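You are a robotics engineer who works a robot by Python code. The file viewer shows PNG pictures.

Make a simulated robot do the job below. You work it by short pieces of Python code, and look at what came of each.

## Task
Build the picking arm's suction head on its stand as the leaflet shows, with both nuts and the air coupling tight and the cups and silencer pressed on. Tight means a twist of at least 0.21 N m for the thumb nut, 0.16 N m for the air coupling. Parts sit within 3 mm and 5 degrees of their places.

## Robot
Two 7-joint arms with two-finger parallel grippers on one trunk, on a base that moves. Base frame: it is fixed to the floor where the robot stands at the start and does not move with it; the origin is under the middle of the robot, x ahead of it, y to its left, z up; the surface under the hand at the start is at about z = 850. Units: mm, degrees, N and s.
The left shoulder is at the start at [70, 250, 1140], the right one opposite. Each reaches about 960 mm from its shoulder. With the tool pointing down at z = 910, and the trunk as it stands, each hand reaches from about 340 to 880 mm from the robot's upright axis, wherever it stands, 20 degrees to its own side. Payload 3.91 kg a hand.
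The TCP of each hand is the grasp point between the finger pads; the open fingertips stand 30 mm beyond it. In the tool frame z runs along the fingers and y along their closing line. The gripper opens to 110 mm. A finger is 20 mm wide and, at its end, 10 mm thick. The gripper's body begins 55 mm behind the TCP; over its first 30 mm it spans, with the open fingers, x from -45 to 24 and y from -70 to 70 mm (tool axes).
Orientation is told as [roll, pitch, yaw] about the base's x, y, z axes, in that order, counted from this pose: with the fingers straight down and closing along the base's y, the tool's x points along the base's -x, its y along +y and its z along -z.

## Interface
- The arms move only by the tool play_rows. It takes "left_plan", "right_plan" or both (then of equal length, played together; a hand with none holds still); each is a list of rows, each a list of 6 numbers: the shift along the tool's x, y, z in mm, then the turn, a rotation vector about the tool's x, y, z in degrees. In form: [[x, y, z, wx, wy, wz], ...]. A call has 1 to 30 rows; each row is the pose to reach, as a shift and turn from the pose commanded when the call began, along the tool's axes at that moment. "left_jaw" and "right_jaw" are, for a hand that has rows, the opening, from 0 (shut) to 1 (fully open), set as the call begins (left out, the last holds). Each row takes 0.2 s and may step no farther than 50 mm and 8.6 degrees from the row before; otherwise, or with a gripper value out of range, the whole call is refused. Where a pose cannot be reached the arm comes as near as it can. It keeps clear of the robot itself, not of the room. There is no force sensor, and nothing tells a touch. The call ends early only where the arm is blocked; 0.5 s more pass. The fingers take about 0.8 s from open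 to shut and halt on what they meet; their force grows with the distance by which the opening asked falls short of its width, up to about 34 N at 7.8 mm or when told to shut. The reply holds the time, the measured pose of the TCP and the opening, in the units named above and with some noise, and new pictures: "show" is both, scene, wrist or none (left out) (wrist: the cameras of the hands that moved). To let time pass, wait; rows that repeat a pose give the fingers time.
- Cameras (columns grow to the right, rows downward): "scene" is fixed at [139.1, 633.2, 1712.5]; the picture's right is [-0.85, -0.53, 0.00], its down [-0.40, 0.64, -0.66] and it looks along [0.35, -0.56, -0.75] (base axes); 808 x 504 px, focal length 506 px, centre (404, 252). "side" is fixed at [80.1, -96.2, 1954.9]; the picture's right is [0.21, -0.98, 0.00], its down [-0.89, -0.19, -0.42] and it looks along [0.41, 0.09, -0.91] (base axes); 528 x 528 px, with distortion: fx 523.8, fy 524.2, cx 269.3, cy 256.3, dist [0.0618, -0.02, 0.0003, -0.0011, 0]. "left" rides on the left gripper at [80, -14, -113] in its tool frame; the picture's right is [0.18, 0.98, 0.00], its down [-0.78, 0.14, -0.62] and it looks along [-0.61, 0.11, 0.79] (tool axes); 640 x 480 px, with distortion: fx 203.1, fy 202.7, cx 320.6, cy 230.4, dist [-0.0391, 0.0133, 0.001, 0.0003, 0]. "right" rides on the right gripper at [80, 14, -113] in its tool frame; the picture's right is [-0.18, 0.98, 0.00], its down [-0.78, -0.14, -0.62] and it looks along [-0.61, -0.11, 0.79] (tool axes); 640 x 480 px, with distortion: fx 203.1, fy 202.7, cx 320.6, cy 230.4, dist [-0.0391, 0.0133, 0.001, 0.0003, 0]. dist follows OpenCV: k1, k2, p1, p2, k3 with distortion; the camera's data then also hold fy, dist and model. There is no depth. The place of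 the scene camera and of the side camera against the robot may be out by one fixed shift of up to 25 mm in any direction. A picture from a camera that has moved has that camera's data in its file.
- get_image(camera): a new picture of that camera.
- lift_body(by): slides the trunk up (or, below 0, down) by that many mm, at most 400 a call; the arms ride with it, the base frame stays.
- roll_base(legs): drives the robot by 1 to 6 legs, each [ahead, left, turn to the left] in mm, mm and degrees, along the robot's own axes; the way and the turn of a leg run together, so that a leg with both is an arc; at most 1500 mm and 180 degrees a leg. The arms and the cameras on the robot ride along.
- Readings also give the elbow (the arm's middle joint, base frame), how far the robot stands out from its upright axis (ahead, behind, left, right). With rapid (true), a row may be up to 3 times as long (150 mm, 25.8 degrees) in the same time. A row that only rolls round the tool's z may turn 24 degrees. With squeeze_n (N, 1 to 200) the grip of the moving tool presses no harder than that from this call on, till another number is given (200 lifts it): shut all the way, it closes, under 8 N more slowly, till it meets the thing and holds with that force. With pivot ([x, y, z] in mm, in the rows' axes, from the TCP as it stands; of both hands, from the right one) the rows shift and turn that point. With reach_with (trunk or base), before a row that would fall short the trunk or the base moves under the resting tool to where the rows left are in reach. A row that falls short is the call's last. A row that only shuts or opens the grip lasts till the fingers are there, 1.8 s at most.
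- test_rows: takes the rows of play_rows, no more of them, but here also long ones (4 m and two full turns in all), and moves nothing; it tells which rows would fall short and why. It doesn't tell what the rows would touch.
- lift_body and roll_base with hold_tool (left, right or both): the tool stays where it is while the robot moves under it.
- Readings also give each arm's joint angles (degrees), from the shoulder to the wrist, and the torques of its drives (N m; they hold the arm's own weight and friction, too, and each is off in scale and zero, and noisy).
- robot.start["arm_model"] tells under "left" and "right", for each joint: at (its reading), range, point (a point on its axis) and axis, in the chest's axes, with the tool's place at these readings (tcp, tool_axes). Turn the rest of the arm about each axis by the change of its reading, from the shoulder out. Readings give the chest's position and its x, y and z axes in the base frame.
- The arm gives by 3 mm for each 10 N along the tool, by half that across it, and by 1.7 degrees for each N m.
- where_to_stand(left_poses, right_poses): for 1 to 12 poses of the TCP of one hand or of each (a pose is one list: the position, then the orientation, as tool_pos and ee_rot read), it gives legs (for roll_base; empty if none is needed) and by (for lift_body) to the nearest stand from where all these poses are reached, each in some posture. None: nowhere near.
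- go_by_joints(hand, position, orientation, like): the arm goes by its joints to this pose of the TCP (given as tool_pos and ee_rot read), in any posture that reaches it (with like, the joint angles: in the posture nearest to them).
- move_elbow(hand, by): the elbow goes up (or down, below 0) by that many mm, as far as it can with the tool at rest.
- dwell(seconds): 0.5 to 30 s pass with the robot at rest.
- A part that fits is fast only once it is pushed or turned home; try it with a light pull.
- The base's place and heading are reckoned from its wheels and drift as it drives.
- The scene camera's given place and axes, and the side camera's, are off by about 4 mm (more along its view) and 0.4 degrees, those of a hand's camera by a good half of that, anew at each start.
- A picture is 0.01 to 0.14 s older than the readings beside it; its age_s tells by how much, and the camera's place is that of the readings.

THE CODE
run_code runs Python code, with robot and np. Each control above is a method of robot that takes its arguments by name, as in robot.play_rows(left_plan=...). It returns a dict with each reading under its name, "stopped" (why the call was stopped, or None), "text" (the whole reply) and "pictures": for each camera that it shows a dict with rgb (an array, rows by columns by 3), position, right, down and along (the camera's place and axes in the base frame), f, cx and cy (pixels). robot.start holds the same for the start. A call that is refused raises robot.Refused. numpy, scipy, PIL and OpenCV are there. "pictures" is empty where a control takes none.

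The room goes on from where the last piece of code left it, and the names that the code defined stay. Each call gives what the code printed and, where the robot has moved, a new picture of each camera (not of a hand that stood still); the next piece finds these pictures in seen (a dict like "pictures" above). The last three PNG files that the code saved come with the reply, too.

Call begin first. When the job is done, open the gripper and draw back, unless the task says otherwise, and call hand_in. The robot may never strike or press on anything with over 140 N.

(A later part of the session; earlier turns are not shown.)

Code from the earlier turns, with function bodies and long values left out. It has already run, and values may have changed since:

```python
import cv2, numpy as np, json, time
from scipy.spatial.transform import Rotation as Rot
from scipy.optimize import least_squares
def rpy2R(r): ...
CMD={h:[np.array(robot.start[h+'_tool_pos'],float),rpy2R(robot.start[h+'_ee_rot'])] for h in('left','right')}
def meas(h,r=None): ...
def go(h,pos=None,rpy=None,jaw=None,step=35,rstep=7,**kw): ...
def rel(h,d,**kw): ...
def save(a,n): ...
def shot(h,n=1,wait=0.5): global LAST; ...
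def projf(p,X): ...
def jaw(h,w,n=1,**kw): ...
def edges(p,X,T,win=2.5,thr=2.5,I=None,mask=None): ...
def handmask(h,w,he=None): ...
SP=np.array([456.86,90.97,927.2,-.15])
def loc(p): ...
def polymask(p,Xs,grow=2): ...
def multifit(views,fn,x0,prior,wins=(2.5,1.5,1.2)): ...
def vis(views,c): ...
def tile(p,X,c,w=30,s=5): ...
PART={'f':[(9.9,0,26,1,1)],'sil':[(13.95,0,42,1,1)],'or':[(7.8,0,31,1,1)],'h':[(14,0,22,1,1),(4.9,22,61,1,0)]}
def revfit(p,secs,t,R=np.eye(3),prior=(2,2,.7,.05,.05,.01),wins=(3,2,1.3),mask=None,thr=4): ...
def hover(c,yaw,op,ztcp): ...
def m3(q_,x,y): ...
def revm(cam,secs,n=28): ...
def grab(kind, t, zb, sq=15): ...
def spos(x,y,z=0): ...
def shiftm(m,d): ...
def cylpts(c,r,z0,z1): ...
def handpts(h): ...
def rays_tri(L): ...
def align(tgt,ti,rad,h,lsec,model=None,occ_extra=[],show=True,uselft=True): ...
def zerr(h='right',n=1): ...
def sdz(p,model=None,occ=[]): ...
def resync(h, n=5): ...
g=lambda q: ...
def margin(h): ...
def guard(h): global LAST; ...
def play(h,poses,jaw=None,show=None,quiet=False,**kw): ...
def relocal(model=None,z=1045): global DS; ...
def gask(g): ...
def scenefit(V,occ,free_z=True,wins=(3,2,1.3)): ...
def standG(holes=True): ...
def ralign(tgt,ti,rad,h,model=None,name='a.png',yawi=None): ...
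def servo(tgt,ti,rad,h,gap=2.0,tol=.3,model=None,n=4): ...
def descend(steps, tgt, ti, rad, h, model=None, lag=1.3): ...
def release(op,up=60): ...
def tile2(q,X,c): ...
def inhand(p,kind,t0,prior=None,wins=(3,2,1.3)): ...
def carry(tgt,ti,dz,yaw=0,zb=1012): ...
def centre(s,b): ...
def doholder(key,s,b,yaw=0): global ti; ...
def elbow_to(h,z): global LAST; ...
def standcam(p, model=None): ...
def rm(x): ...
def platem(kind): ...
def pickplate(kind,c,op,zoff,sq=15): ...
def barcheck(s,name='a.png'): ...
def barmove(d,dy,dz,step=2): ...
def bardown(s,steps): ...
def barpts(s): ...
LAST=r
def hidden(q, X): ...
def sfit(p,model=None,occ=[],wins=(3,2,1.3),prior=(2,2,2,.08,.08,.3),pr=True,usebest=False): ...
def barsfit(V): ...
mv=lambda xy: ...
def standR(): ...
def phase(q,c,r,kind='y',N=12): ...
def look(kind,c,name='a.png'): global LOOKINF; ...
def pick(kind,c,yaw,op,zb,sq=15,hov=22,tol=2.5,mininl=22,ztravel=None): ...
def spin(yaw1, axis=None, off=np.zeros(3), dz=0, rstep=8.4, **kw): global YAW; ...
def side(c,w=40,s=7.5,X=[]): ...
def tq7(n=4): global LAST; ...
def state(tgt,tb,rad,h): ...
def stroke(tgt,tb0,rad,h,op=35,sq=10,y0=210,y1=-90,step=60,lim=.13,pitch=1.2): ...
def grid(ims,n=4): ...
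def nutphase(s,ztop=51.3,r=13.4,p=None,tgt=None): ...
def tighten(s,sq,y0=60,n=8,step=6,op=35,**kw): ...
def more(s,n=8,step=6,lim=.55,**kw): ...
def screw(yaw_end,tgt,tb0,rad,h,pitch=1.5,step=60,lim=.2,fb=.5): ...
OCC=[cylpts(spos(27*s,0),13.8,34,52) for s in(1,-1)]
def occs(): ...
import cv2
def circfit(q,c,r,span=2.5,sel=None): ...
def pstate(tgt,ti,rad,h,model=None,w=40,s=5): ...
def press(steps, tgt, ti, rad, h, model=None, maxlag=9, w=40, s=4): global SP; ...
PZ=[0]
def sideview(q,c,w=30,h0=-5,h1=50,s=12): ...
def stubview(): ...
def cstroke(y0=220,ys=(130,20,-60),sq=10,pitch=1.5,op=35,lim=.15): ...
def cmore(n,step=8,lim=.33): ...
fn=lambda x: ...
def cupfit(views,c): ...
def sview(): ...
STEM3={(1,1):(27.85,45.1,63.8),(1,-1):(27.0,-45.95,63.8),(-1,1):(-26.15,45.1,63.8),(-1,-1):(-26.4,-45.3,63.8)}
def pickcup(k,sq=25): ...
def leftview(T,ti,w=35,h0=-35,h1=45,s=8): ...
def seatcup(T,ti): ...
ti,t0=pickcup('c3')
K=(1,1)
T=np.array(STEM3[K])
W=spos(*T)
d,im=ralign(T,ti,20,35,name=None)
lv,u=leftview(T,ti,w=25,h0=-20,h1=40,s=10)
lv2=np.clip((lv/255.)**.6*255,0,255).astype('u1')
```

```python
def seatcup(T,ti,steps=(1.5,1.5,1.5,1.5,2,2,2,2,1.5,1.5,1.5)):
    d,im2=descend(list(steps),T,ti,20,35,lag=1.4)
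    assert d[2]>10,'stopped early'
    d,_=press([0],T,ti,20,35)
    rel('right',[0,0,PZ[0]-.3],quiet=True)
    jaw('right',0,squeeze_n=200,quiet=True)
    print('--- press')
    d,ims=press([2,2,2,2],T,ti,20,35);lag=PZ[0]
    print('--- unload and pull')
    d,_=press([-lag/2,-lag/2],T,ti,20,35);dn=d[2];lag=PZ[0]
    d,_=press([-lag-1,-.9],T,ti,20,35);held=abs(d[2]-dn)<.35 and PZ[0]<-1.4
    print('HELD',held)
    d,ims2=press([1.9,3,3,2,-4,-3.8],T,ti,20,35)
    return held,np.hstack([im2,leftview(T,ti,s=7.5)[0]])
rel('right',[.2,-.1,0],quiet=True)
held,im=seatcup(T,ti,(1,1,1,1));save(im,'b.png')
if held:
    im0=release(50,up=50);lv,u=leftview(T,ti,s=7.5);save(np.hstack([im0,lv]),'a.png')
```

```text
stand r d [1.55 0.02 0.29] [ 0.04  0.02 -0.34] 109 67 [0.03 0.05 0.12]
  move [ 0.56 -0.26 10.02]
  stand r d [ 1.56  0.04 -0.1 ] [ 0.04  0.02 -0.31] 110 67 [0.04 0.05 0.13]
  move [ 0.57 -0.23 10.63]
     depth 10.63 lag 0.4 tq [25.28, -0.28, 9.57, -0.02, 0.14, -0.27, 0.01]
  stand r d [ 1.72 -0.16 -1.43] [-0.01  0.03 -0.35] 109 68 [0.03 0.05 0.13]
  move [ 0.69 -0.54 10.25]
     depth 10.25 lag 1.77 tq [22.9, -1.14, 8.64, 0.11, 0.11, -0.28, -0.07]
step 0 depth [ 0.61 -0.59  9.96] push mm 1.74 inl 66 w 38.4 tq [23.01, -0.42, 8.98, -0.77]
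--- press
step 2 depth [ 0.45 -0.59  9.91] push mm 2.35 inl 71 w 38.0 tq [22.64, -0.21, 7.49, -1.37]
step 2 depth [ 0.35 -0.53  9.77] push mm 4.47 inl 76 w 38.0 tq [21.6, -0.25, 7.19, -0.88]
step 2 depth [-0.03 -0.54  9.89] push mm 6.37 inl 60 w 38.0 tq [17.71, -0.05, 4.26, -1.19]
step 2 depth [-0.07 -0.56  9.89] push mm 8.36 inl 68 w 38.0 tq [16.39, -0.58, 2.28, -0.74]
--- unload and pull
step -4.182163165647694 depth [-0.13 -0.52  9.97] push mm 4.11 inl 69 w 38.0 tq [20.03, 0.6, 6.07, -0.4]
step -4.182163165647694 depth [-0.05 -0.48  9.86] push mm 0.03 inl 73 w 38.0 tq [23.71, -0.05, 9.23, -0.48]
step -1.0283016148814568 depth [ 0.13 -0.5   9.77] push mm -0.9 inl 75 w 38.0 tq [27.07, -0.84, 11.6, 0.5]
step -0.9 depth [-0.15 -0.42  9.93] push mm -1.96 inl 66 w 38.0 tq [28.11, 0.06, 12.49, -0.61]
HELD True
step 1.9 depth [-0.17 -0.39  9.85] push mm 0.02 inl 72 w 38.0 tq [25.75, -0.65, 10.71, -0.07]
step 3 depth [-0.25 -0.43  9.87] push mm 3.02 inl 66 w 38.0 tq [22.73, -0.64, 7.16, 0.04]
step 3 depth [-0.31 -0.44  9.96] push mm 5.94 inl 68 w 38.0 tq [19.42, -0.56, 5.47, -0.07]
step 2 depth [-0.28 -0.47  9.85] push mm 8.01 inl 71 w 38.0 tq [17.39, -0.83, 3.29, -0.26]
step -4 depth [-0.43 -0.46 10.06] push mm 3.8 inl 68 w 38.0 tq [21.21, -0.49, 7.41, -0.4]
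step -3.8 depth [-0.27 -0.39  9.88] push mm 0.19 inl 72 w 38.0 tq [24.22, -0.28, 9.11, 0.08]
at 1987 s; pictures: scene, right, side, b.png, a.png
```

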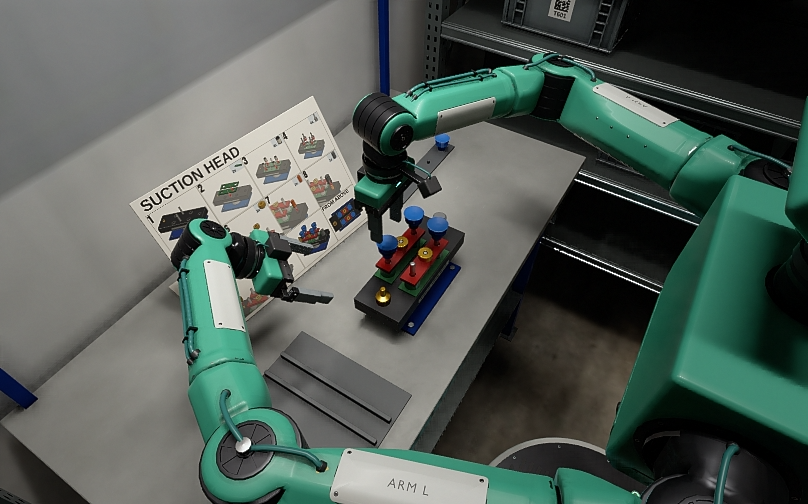

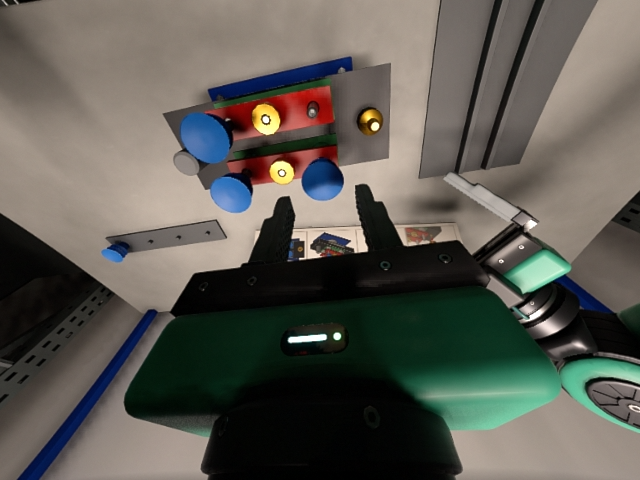

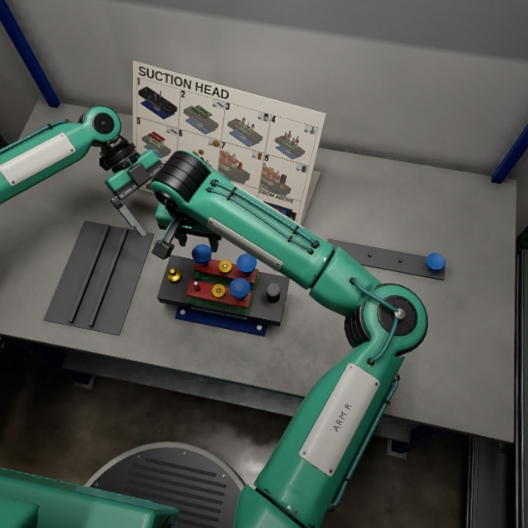

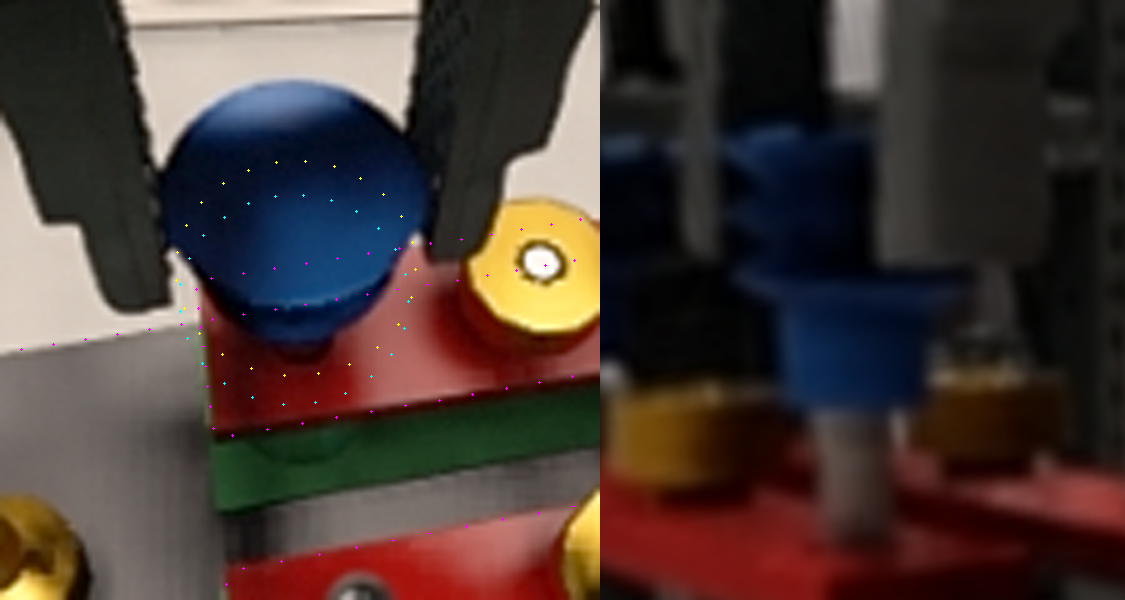

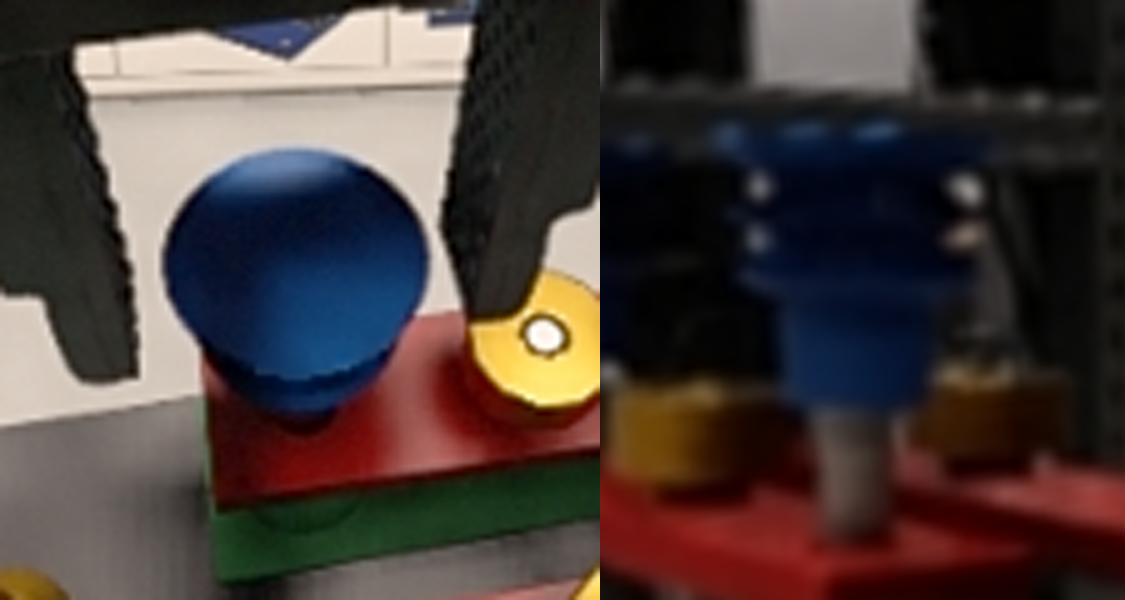

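```python
OCC.append(cylpts(spos(*T[:2]),20,50,88))
ti,t0=pickcup('c4')
K=(-1,1);T=np.array(STEM3[K]);W=spos(*T)
carry(W,ti,8,yaw=0,zb=1045);YAW=0
d,im=servo(T,ti,20,35,gap=3.0,tol=.35)
lv,u=leftview(T,ti,w=25,h0=-20,h1=40,s=10);print(u)
lv2=np.clip((lv/255.)**.6*255,0,255).astype('u1')
save(np.hstack([im,lv2]),'a.png')
```

```text
look [ 624.45 -345.7   854.57] d [ 0.55 -1.1  -0.03] 28 24 [0.1  0.07 0.14] free-cmd [ 0.06  0.34 -0.01]
inl 24
  before closing [ 0.24 -0.1  49.24] 28 21
inhand [-0.32  0.07 49.74] [-0.    0.01 -0.  ] 26 21 [0.18 0.08 0.27] w 38.3
inhand [-0.46  0.11 49.96] [-0.01  0.01 -0.  ] 26 20 [0.16 0.09 0.22] w 38.3
[249.8, -337.5, 1153.7] 156.3
  stand r d [0.83 0.86 0.29] [-0.03  0.03 -0.23] 82 68 [0.06 0.07 0.14]
  move [ 0.7   0.99 -7.73]
  stand r d [0.35 0.73 0.24] [ 0.    0.01 -0.28] 84 65 [0.06 0.06 0.13]
  move [-0.33 -0.   -3.03]
[-0.74  0.67  0.  ]
at 2017 s; pictures: scene, right, side, c.png, a.png
```

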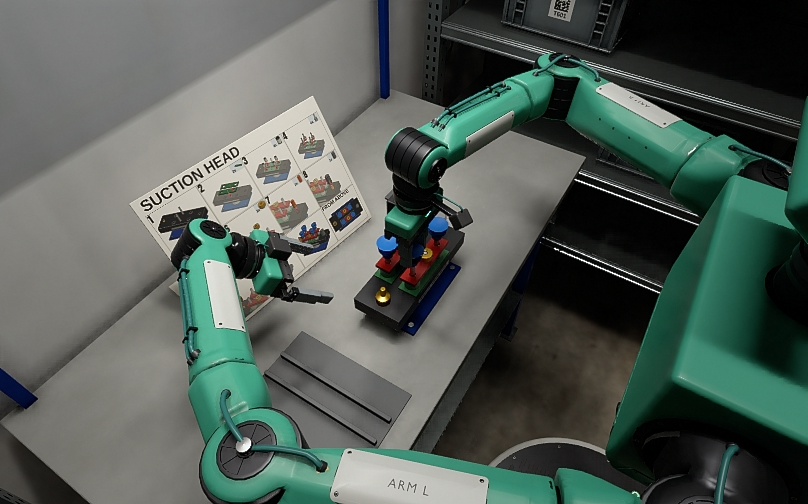

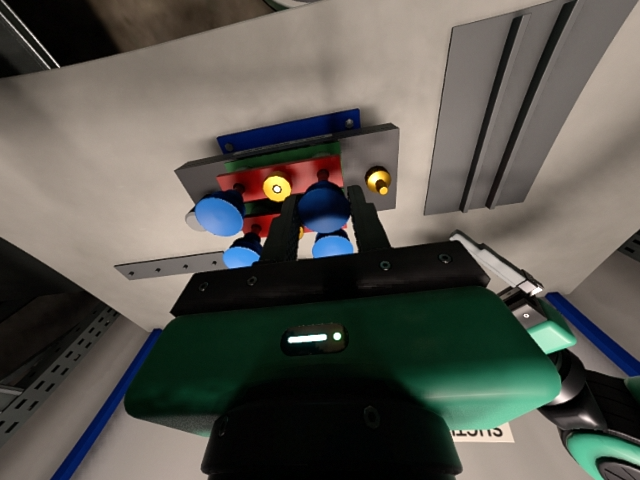

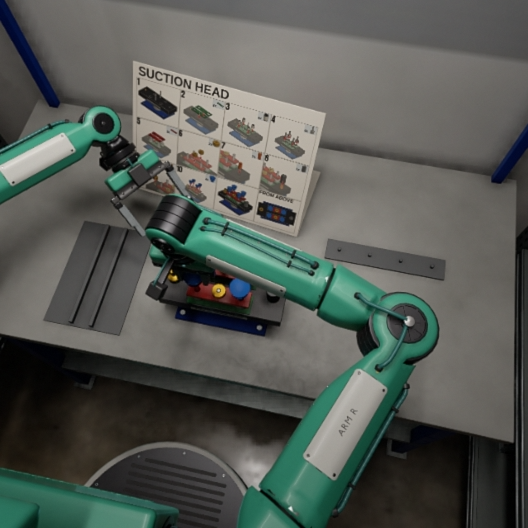

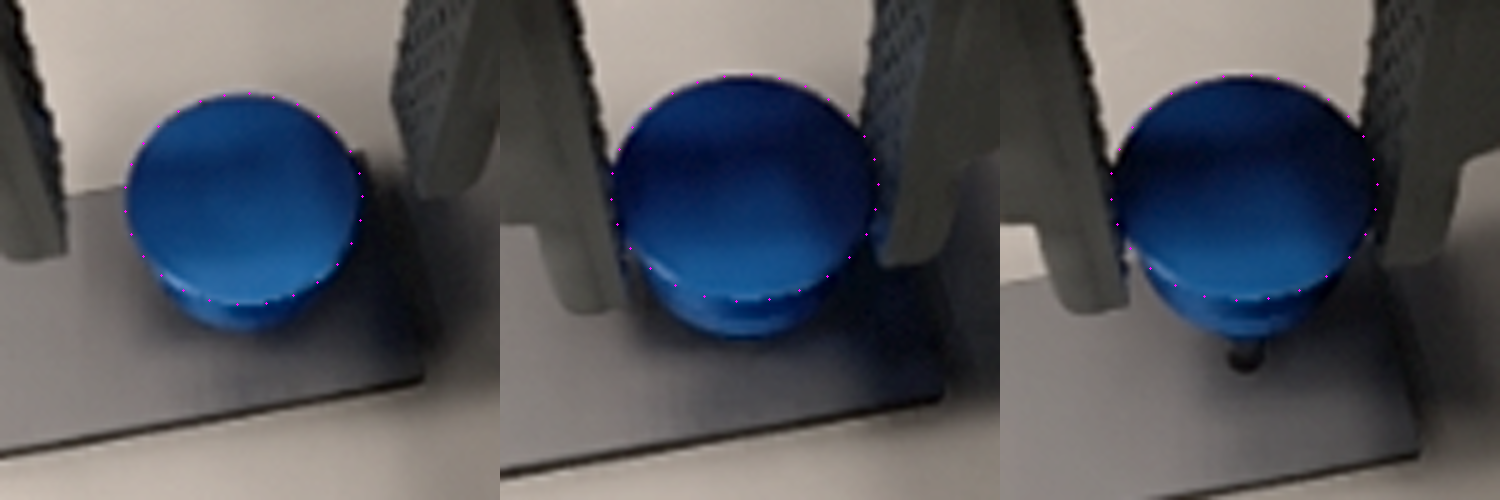

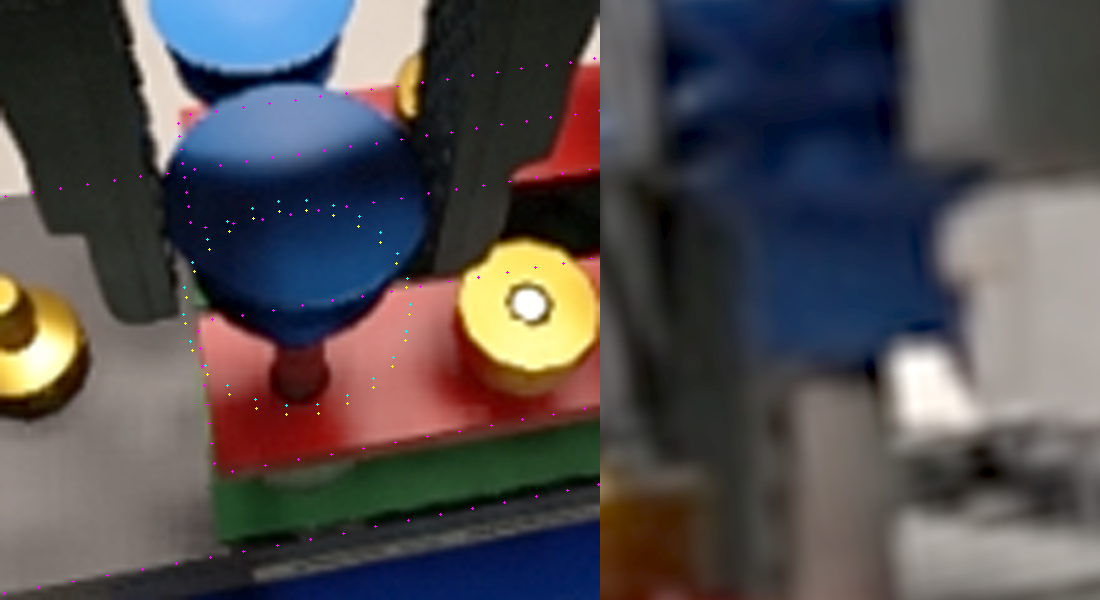

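```python
held,im=seatcup(T,ti);save(im,'b.png')
if held:
    im0=release(50,up=50);lv,u=leftview(T,ti,s=7.5);save(np.hstack([im0,lv]),'a.png')
```

```text
stand r d [0.32 0.73 0.25] [ 0.    0.01 -0.3 ] 84 62 [0.06 0.06 0.13]
  move [-0.35 -0.   -3.02]
  stand r d [0.44 0.41 0.04] [ 0.    0.02 -0.27] 82 64 [0.06 0.07 0.13]
  move [-0.24 -0.32 -1.72]
     depth -1.72 lag 0.2 tq [22.79, -1.92, 10.56, -0.39, 0.48, -0.15, 0.0]
  stand r d [0.43 1.08 0.06] [-0.01  0.02 -0.25] 81 68 [0.05 0.07 0.13]
  move [-0.22  0.36 -0.21]
     depth -0.21 lag 0.19 tq [22.62, -1.31, 9.82, -0.39, 0.3, -0.01, -0.04]
  stand r d [0.79 0.97 0.63] [ 0.    0.01 -0.27] 81 63 [0.06 0.07 0.13]
  move [0.16 0.28 1.86]
     depth 1.86 lag -0.38 tq [23.02, -1.12, 9.99, -0.06, 0.28, 0.22, 0.07]
  stand r d [0.53 1.33 0.12] [-0.03  0.   -0.26] 81 61 [0.06 0.07 0.13]
  move [-0.15  0.65  2.82]
     depth 2.82 lag 0.16 tq [23.79, -0.99, 10.32, -0.35, 0.35, 0.02, 0.01]
  stand r d [ 0.79  1.08 -0.08] [-0.    0.02 -0.28] 82 67 [0.06 0.07 0.13]
  move [0.11 0.37 4.65]
     depth 4.65 lag 0.33 tq [23.37, -1.8, 10.22, 0.01, 0.45, -0.06, -0.07]
  stand r d [1.03 0.88 0.09] [-0.02  0.02 -0.28] 81 64 [0.06 0.07 0.13]
  move [0.36 0.23 6.81]
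     depth 6.81 lag 0.17 tq [22.97, -2.16, 10.34, 0.04, 0.57, 0.13, 0.02]
  stand r d [0.94 0.9  0.19] [-0.03  0.02 -0.26] 80 63 [0.06 0.07 0.13]
  move [0.25 0.24 8.91]
     depth 8.91 lag 0.07 tq [23.28, -1.17, 10.28, -0.01, 0.52, 0.19, -0.1]
  stand r d [0.98 0.96 0.05] [-0.03  0.01 -0.26] 82 61 [0.05 0.08 0.13]
  move [ 0.25  0.27 10.76]
     depth 10.76 lag 0.22 tq [23.7, -2.01, 10.73, 0.11, 0.44, 0.01, 0.02]
  stand r d [ 1.06  1.26 -1.51] [ 0.01  0.02 -0.28] 84 67 [0.05 0.07 0.12]
  move [ 0.36  0.71 10.73]
     depth 10.73 lag 1.75 tq [21.42, -2.18, 8.9, -0.2, 0.61, 0.35, -0.04]
step 0 depth [ 0.36  0.75 10.74] push mm 1.49 inl 65 w 38.3 tq [21.75, -1.59, 8.79, -0.35]
--- press
step 2 depth [ 0.27  0.88 10.36] push mm 2.67 inl 69 w 38.2 tq [20.73, -2.13, 7.82, -0.1]
step 2 depth [ 0.17  0.8  10.4 ] push mm 4.64 inl 69 w 38.2 tq [18.82, -1.78, 5.96, -0.77]
step 2 depth [ 0.19  0.73 10.43] push mm 6.61 inl 70 w 38.2 tq [16.27, -2.51, 4.9, -0.63]
step 2 depth [ 0.02  0.63 10.43] push mm 8.6 inl 66 w 38.2 tq [14.67, -2.2, 3.62, -1.14]
--- unload and pull
step -4.298065564407011 depth [ 0.09  0.59 10.42] push mm 4.3 inl 67 w 38.2 tq [19.07, -1.48, 7.47, 0.22]
step -4.298065564407011 depth [ 0.09  0.64 10.5 ] push mm -0.08 inl 65 w 38.2 tq [23.58, 0.08, 11.04, -1.01]
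step -0.9232840195477365 depth [ 0.12  0.63 10.44] push mm -0.95 inl 68 w 38.2 tq [24.54, -0.03, 11.26, -0.18]
step -0.9 depth [ 0.16  0.66 10.46] push mm -1.87 inl 70 w 38.2 tq [26.49, -1.57, 13.12, -0.35]
HELD True
step 1.9 depth [ 0.11  0.56 10.48] push mm 0.02 inl 63 w 38.2 tq [24.49, -1.86, 12.14, -0.91]
step 3 depth [ 0.    0.54 10.47] push mm 3.03 inl 65 w 38.2 tq [20.74, -1.99, 8.42, -0.65]
step 3 depth [-0.11  0.51 10.4 ] push mm 6.09 inl 66 w 38.2 tq [17.5, -1.72, 6.13, 0.09]
step 2 depth [-0.21  0.45 10.46] push mm 8.04 inl 63 w 38.2 tq [15.82, -2.47, 4.22, -0.58]
step -4 depth [-0.19  0.41 10.48] push mm 4.02 inl 66 w 38.2 tq [18.7, -1.19, 6.75, -0.42]
step -3.8 depth [-0.02  0.41 10.45] push mm 0.26 inl 65 w 38.2 tq [23.34, -1.59, 10.51, 0.55]
at 2050 s; pictures: scene, right, side, b.png, a.png
```

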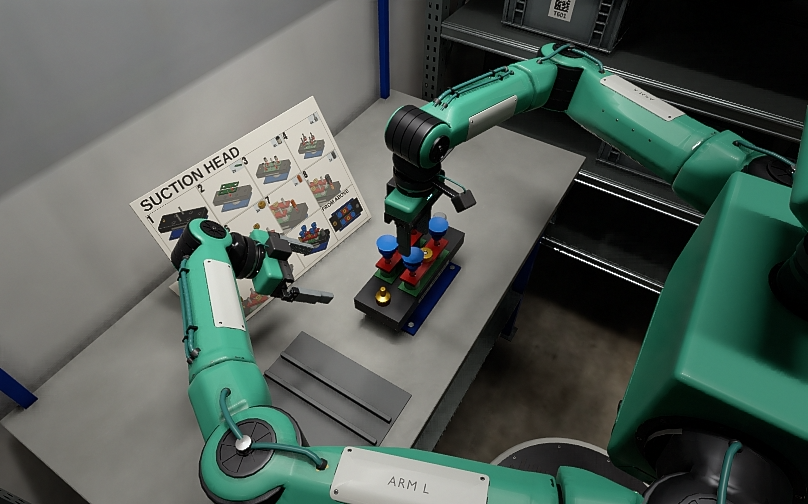

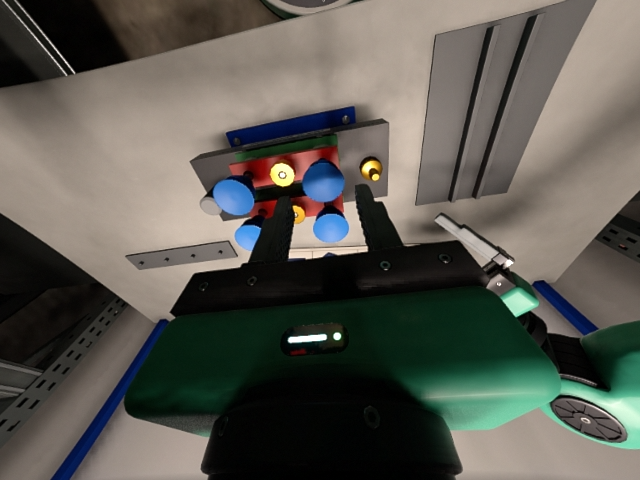

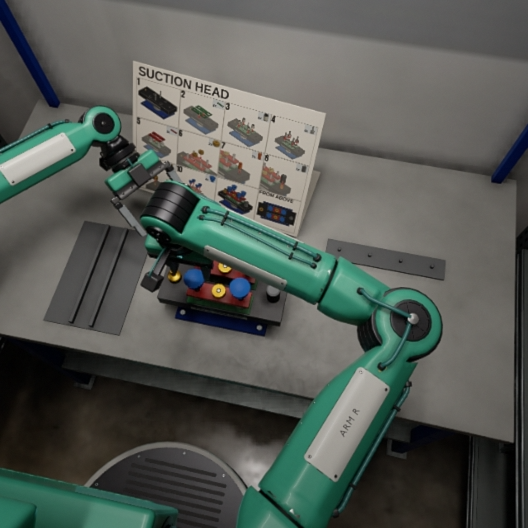

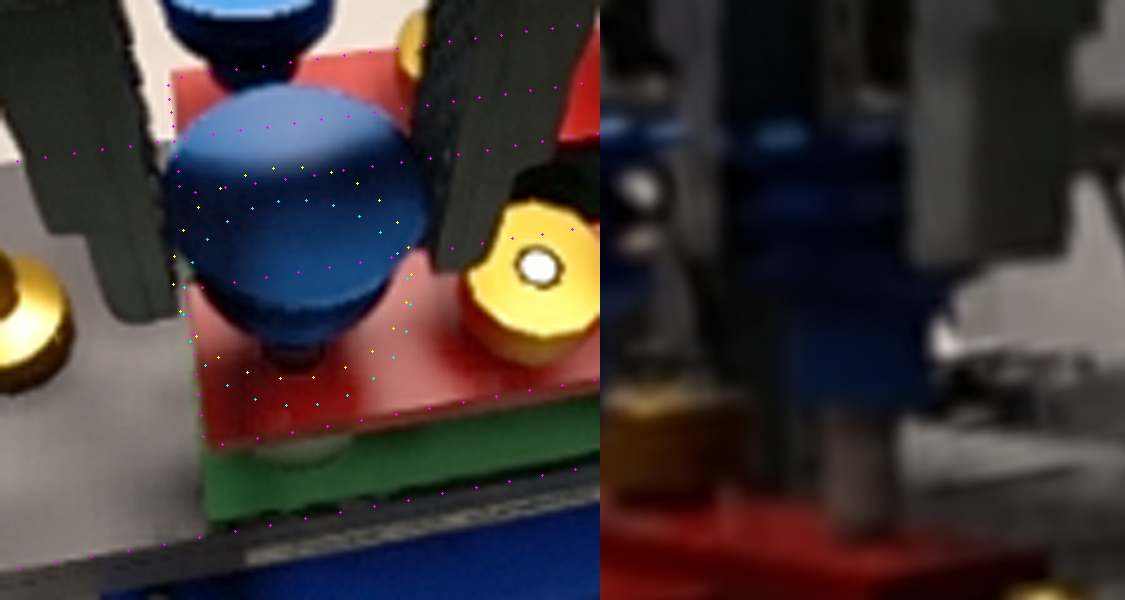

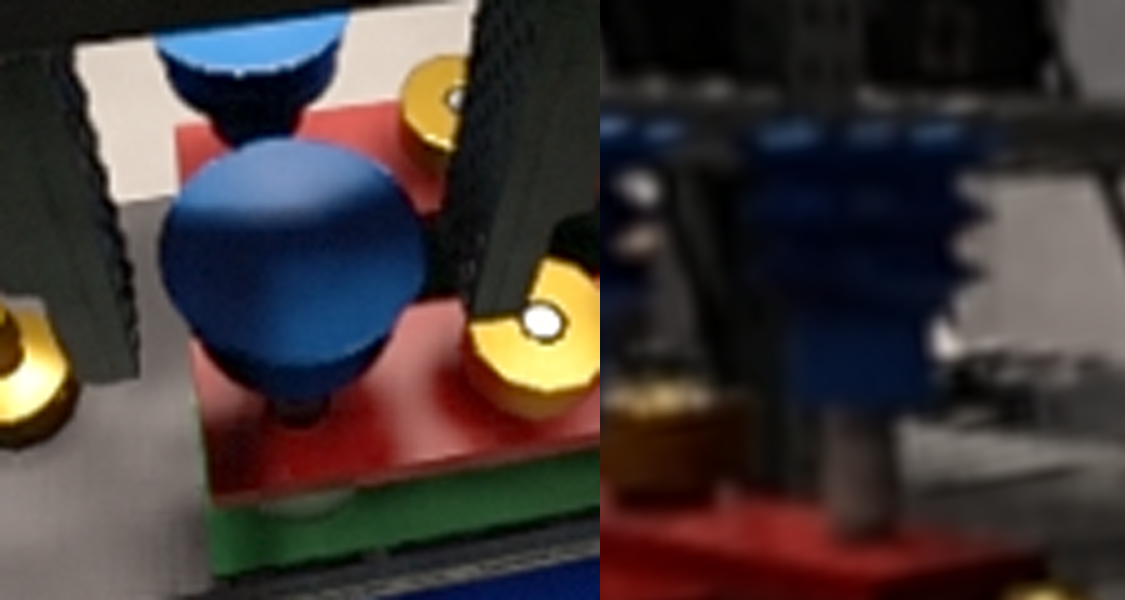

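```python
OCC.append(cylpts(spos(*T[:2]),20,50,88))
go('right',[SP[0]+35,SP[1],1085],None,quiet=True,jaw=108);YAW=0
VS=[sview()]
go('right',[SP[0],SP[1]+45,1085],[0,0,90],quiet=True);VS.append(sview())
go('right',[SP[0]-35,SP[1],1085],[0,0,175],quiet=True);VS.append(sview())
go('right',[SP[0],SP[1],1085],[0,0,90],quiet=True);go('right',[SP[0],SP[1],1085],[0,0,0],quiet=True)
go('right',[SP[0],SP[1]-30,1085],[0,0,-65],quiet=True);VS.append(sview())
go('right',[SP[0],SP[1]-30,1100],[0,0,0],quiet=True);YAW=0
ims=[]
def ringfit(views,c,r,prior=(2,2,2,.4,4,4)):
    th=np.radians(np.arange(0,360,6.));C=np.stack([np.cos(th),np.sin(th),0*th],-1);Tn=np.stack([-np.sin(th),np.cos(th),0*th],-1)
    x0=np.array([*c,r,0,0.]);x=x0.copy()
    def mod(x): Q=Rot.from_rotvec([x[4],x[5],0],degrees=True).as_matrix();return x[:3]+x[3]*C@Q.T,Tn@Q.T
    ms=[handmask(p['hand'],p['w']) for p in views]
    for win in(3,2,1.3):
        E=[edges(p,*mod(x),win,4,mask=m) for p,m in zip(views,ms)]
        def f(x):
            r=np.concatenate([((projf(p,mod(x)[0][ok])-e[ok])*n[ok]).sum(1) for p,(e,n,ok) in zip(views,E)])/.35
            return np.concatenate([np.sign(r)*np.sqrt(np.log1p(r*r)),(x-x0)/np.array(prior)])
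        x=least_squares(f,x).x
    return x,mod(x)[0]
for k in STEM3:
    x,X=ringfit(VS,[*STEM3[k][:2],87.5],19.8);print('cup',k,x)
    ims+=[tile(v,[X],x[:3],w=40,s=4) for v in VS]
save(grid(ims,4),'a.png')
for s in(1,-1): print('nut',s,ringfit(VS,[27*s,0,51.3],13.4)[0])
print('sil',multifit(VS,lambda x:[(13.95,x[2],x[2]+41.5,3,1)],[0,-105,0],[2,2,2])[0])
print('cp',multifit(VS,lambda x:[(13.6,x[2]+.3,x[2]+12,0,1),(13.15,x[2]+15.2,x[2]+15.2,3,0),(4.3,x[2]+37.3,x[2]+37.3,3,0)],[0,105,0],[2,2,2])[0])
```

```text
stand r d [ 0.53  1.11 -0.52] [ 0.01  0.01 -0.27] 92 67 [0.03 0.08 0.12]
  stand r d [ 0.79  1.27 -0.28] [ 0.01  0.01 -0.36] 49 33 [0.06 0.28 0.39]
  stand r d [-0.18  0.87 -0.27] [-0.    0.01 -0.29] 79 56 [0.04 0.08 0.13]
  stand r d [ 0.73  0.88 -0.02] [ 0.02 -0.   -0.36] 58 34 [0.06 0.12 0.23]
cup (1, 1) [28.57 44.69 87.75 19.82  0.77 -0.73]
cup (1, -1) [ 26.84 -46.26  87.56  19.87  -0.22  -0.73]
cup (-1, 1) [-26.02  45.2   88.06  19.93   0.71  -0.49]
cup (-1, -1) [-26.45 -44.67  88.13  19.92  -0.36   0.4 ]
nut 1 [26.82 -0.06 50.04 13.24 -0.63  0.8 ]
nut -1 [-26.98  -0.12  49.99  13.14  -0.78   1.33]
sil [  -0.04 -104.92    1.05]
cp [ -0.21 104.2    2.26]
at 2070 s; pictures: scene, right, side, a.png
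```

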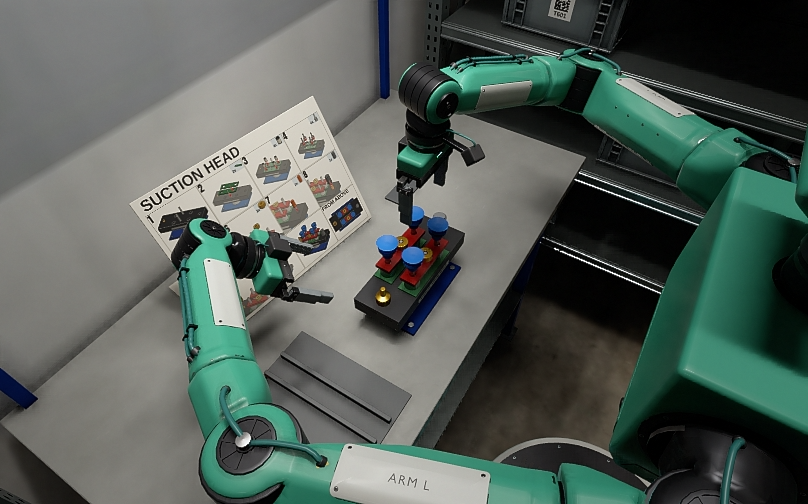

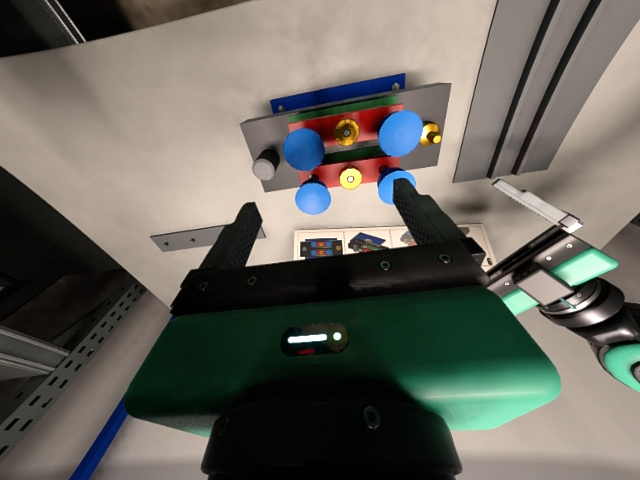

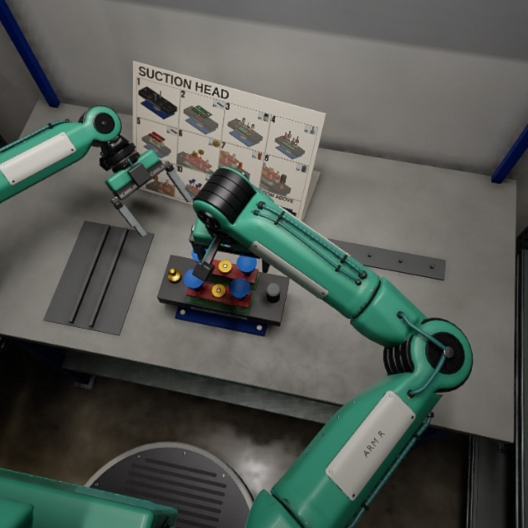

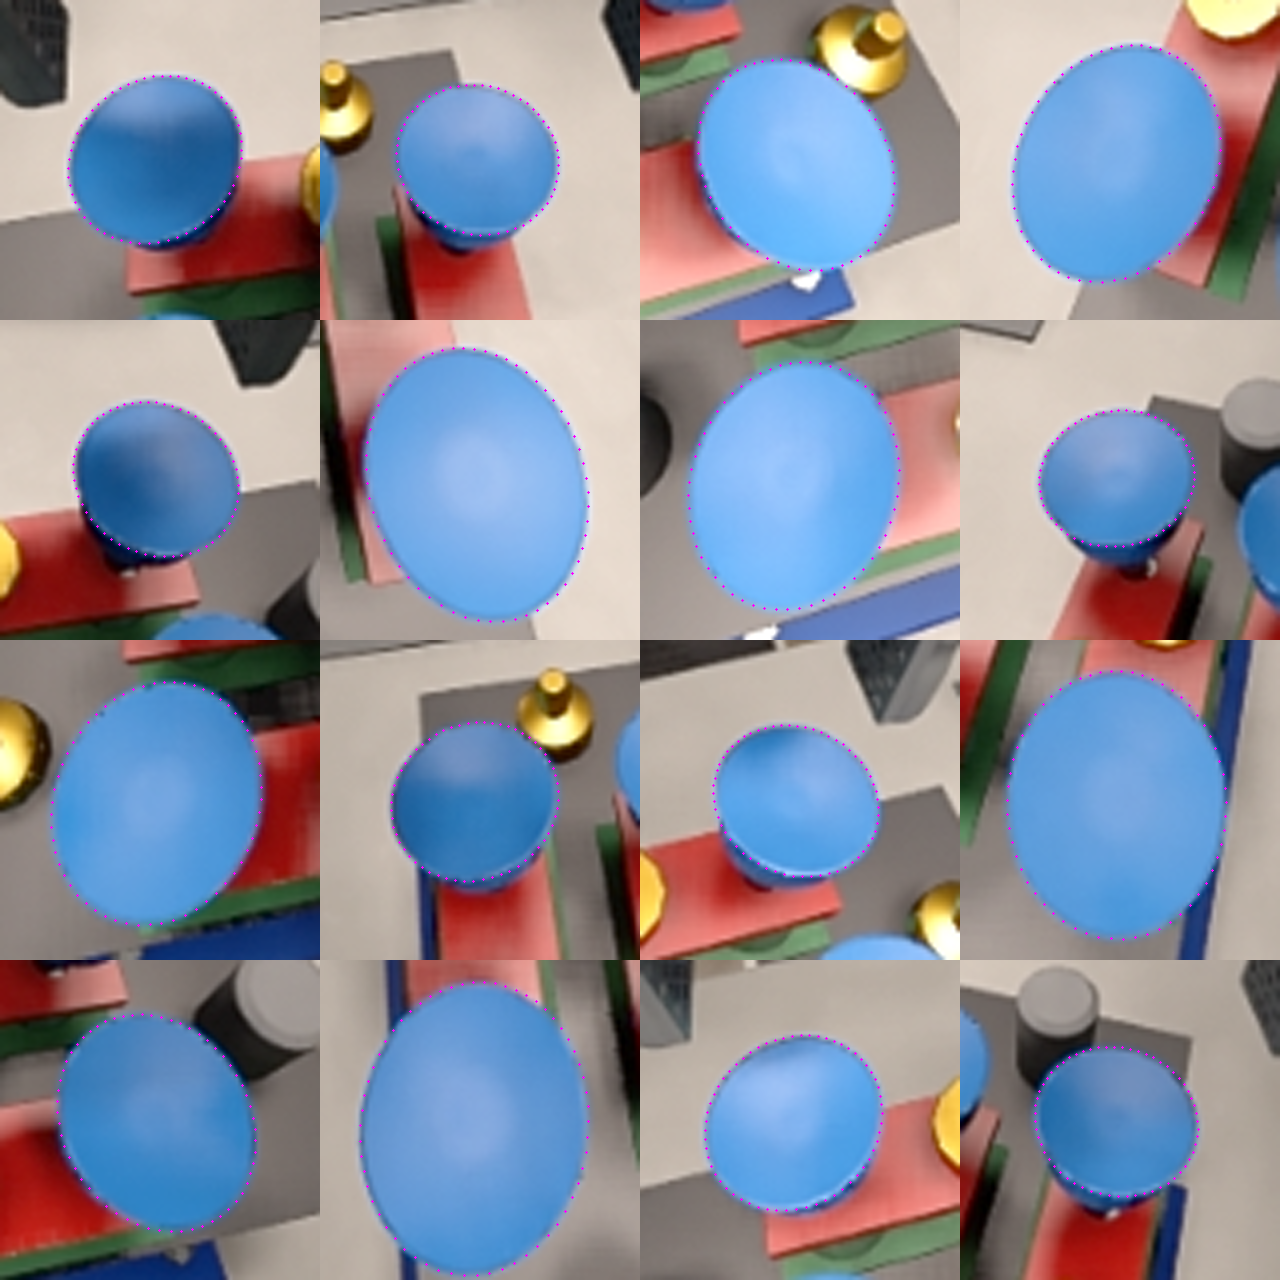

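```python
go('right',[500,-150,1100],None,quiet=True)
pl=shot('left',5)
q,t,R,inf=sfit(pl,occ=occs(),wins=(4,3,2,1.3),prior=(4,4,4,.3,.3,.5))
tn,Rn,inn=revfit(q,PART['cp'],t+R@np.array([0,105,0.]),mask=handmask('left',pl['w']),prior=(.2,.2,3,.1,.1,.01))
print('cp from left',R.T@(tn-t),inn['n'],inn['inl'])
im1=tile(q,[inn['X'],inf['X']],tn+[0,0,10],w=35,s=10)
im2=tile(q,[],spos(0,20,40),w=80,s=4.375)
save(np.hstack([im1,np.clip((im2/255.)**.7*255,0,255).astype('u1')]),'a.png')
# the right camera, tilted, looks at the silencer end
go('right',[SP[0],-190,1040],None,quiet=True)
go('right',[SP[0],-150,1000],[0,0,90],quiet=True)
go('right',[SP[0],-130,975],rpy2R([35,0,0])@rpy2R([0,0,90]),quiet=True)
pr_=shot('right',4)
q,t,R,inf=sfit(pr_,occ=occs(),wins=(4,3,2,1.3),prior=(4,4,4,.3,.3,.5))
tn,Rn,inn=revfit(q,PART['sil'],t+R@np.array([0,-105,0.]),mask=handmask('right',pr_['w']),prior=(.3,.2,3,.1,.1,.01))
print('sil',R.T@(tn-t),inn['n'],inn['inl'])
save(np.clip((tile(q,[],tn+[0,20,30],w=110,s=4)/255.)**.7*255,0,255).astype('u1'),'b.png');print(LAST['right_elbow'],margin('right'))
```

```text
stand l d [-12.01  -4.45   0.58] [-0.44 -0.13 -0.09] 66 41 [0.64 0.85 0.31]
cp from left [ -0.27 105.3   -0.48] 55 14
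STOPPED None 3.2089300826624356 8.924034101614462
time: 2082.8
left_tool_pos: [579.1, 253.4, 999.1]
left_ee_rot: [0.1, -49.9, -125.2]
left_width: 109.9
left_joint angles: [82.5, 21.8, -90.4, 57.2, 136.0, -85.1, -94.8]
left_joint torques: [30.88, -0.83, 8.47, 1.32, 0.4, -0.01, 0.11]
left_elbow: [347.7, 572.5, 1168.2]
right_tool_pos: [454.6, -144.1, 988.9]
right_ee_rot: [63.2, -10.3, 106.5]
right_width: 108.2
right_joint angles: [104.2, 24.0, -146.3, 67.3, 140.0, -115.1, -91.3]
right_joint torques: [27.88, -2.85, 5.53, -3.83, 0.52, -0.9, 0.03]
right_elbow: [331.7, -212.9, 1292.5]
right hand out of reach, approached as far as the arm can: row 4 (row 4: joint 3, 6 at its end (1 is at the shoulder); short by 2.0 mm and 9.0 degrees)
right joints allow a turn about the tool's z of: [260.0, -80.0]
trunk travel left (down, up): [-654.0, 286.0]
robot x, y, heading: [-99.8, 193.2, -0.1]
stands out: [823.0, 290.0, 452.0, 486.0]
chest position: [-94.8, 193.3, 1218.2]
chest axes: [[1.0, -0.0038, -0.005], [0.0038, 1.0, 0.0005], [0.005, -0.0005, 1.0]]
Traceback (most recent call last):
  File "code147", line 12, in <module>
    go('right',[SP[0],-130,975],rpy2R([35,0,0])@rpy2R([0,0,90]),quiet=True)
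    ~~^^^^^^^^^^^^^^^^^^^^^^^^^^^^^^^^^^^^^^^^^^^^^^^^^^^^^^^^^^^^^^^^^^^^^
  File "code3", line 39, in go
    return play(h,path(h,[(pos,rpy)],step,rstep),jaw=jaw,**kw)
  File "code48", line 16, in play
    r=play0(h,poses[i:j],jaw=jaw,quiet=True,**kw);i=j
  File "code37", line 14, in play
    print('STOPPED',r['stopped'],e,er); print(r['text']); sync(h); raise RuntimeError('stopped or short')
                                                                   ^^^^^^^^^^^^^^^^^^^^^^^^^^^^^^^^^^^^^^
RuntimeError: stopped or short
at 2083 s; pictures: scene, right, side, a.png
```

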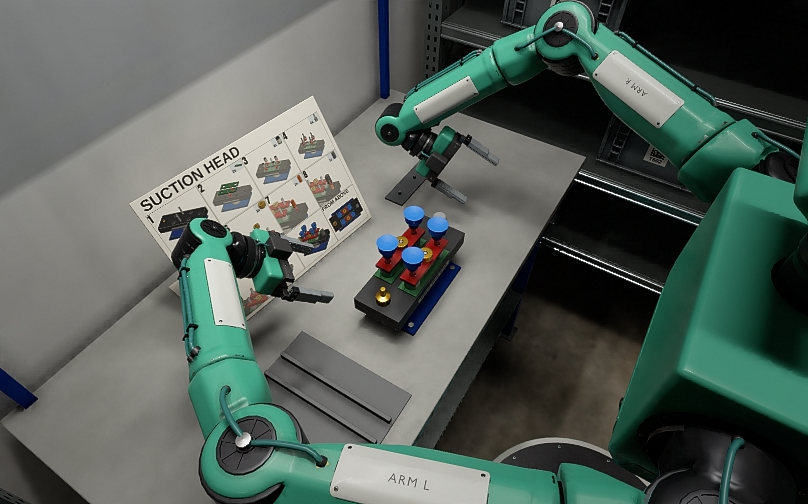

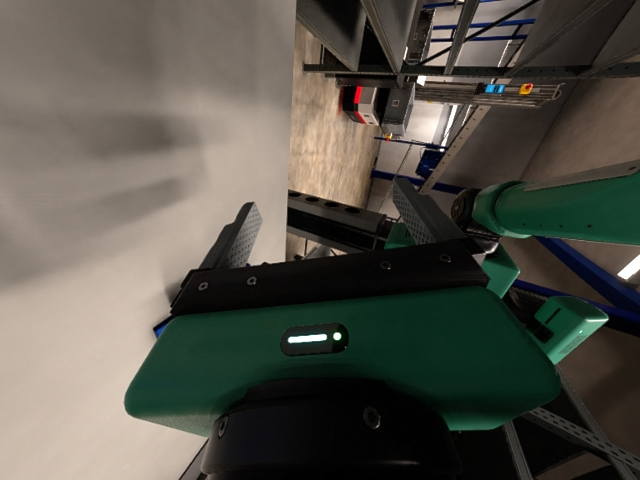

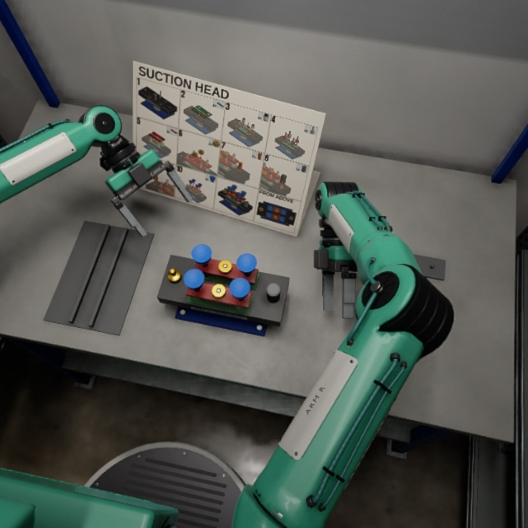

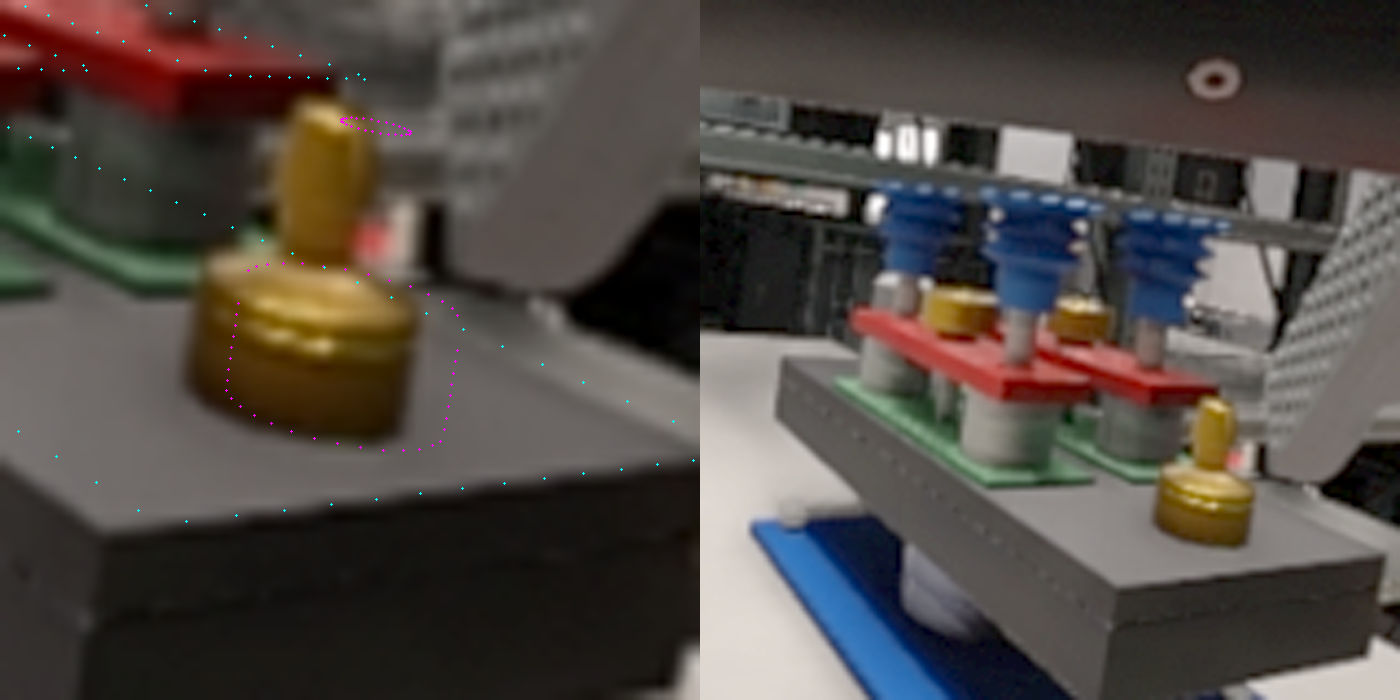

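```python
go('right',[SP[0],-160,1020],[0,0,90],quiet=True)
go('right',[SP[0]+20,-170,1080],[0,0,0]);YAW=0
s0=robot.start['pictures'].keys();print(s0)
pn=robot.get_image(camera='scene')['pictures']['scene']
p0=robot.start['pictures']['scene']
a=np.asarray(p0['rgb']);b=np.asarray(pn['rgb'])
# leaflet and table patches: shift between the start picture and now
for name,(x0,y0,x1,y1) in dict(title=(135,140,250,215),panels=(255,105,335,190),tray=(280,345,400,430),stand=(400,290,450,335)).items():
    g0=cv2.cvtColor(a[y0:y1,x0:x1],cv2.COLOR_RGB2GRAY).astype('f4');g1=cv2.cvtColor(b[y0:y1,x0:x1],cv2.COLOR_RGB2GRAY).astype('f4')
    print(name,cv2.phaseCorrelate(g0,g1))
save(np.vstack([a,b]),'a.png')
```

```text
r t 2089.9 pos [ 475.  -169.4 1081.7] rpy [-0.4 -0.4 -0.1] err [-1.46  0.6   1.7 ] [-0.4 -0.4 -0.1] w 108.2
     elbow [177.9, -385.0, 1328.0] margin 101 [119.4, 57.3, -120.8, 102.5, 103.3, -81.4, 39.8]
dict_keys(['scene', 'right', 'left', 'side'])
title ((-0.025286583991409373, 0.47859507179398264), 0.9791538283824921)
panels ((0.7150774684687278, -0.46816138237299754), 0.20060975839694342)
tray ((0.27178148419805837, -0.15360028074772458), 0.2649024920993381)
stand ((55.86540338841543, -13.207609234726853), -0.007694281260172526)
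at 2090 s; pictures: scene, right, side, a.png
```

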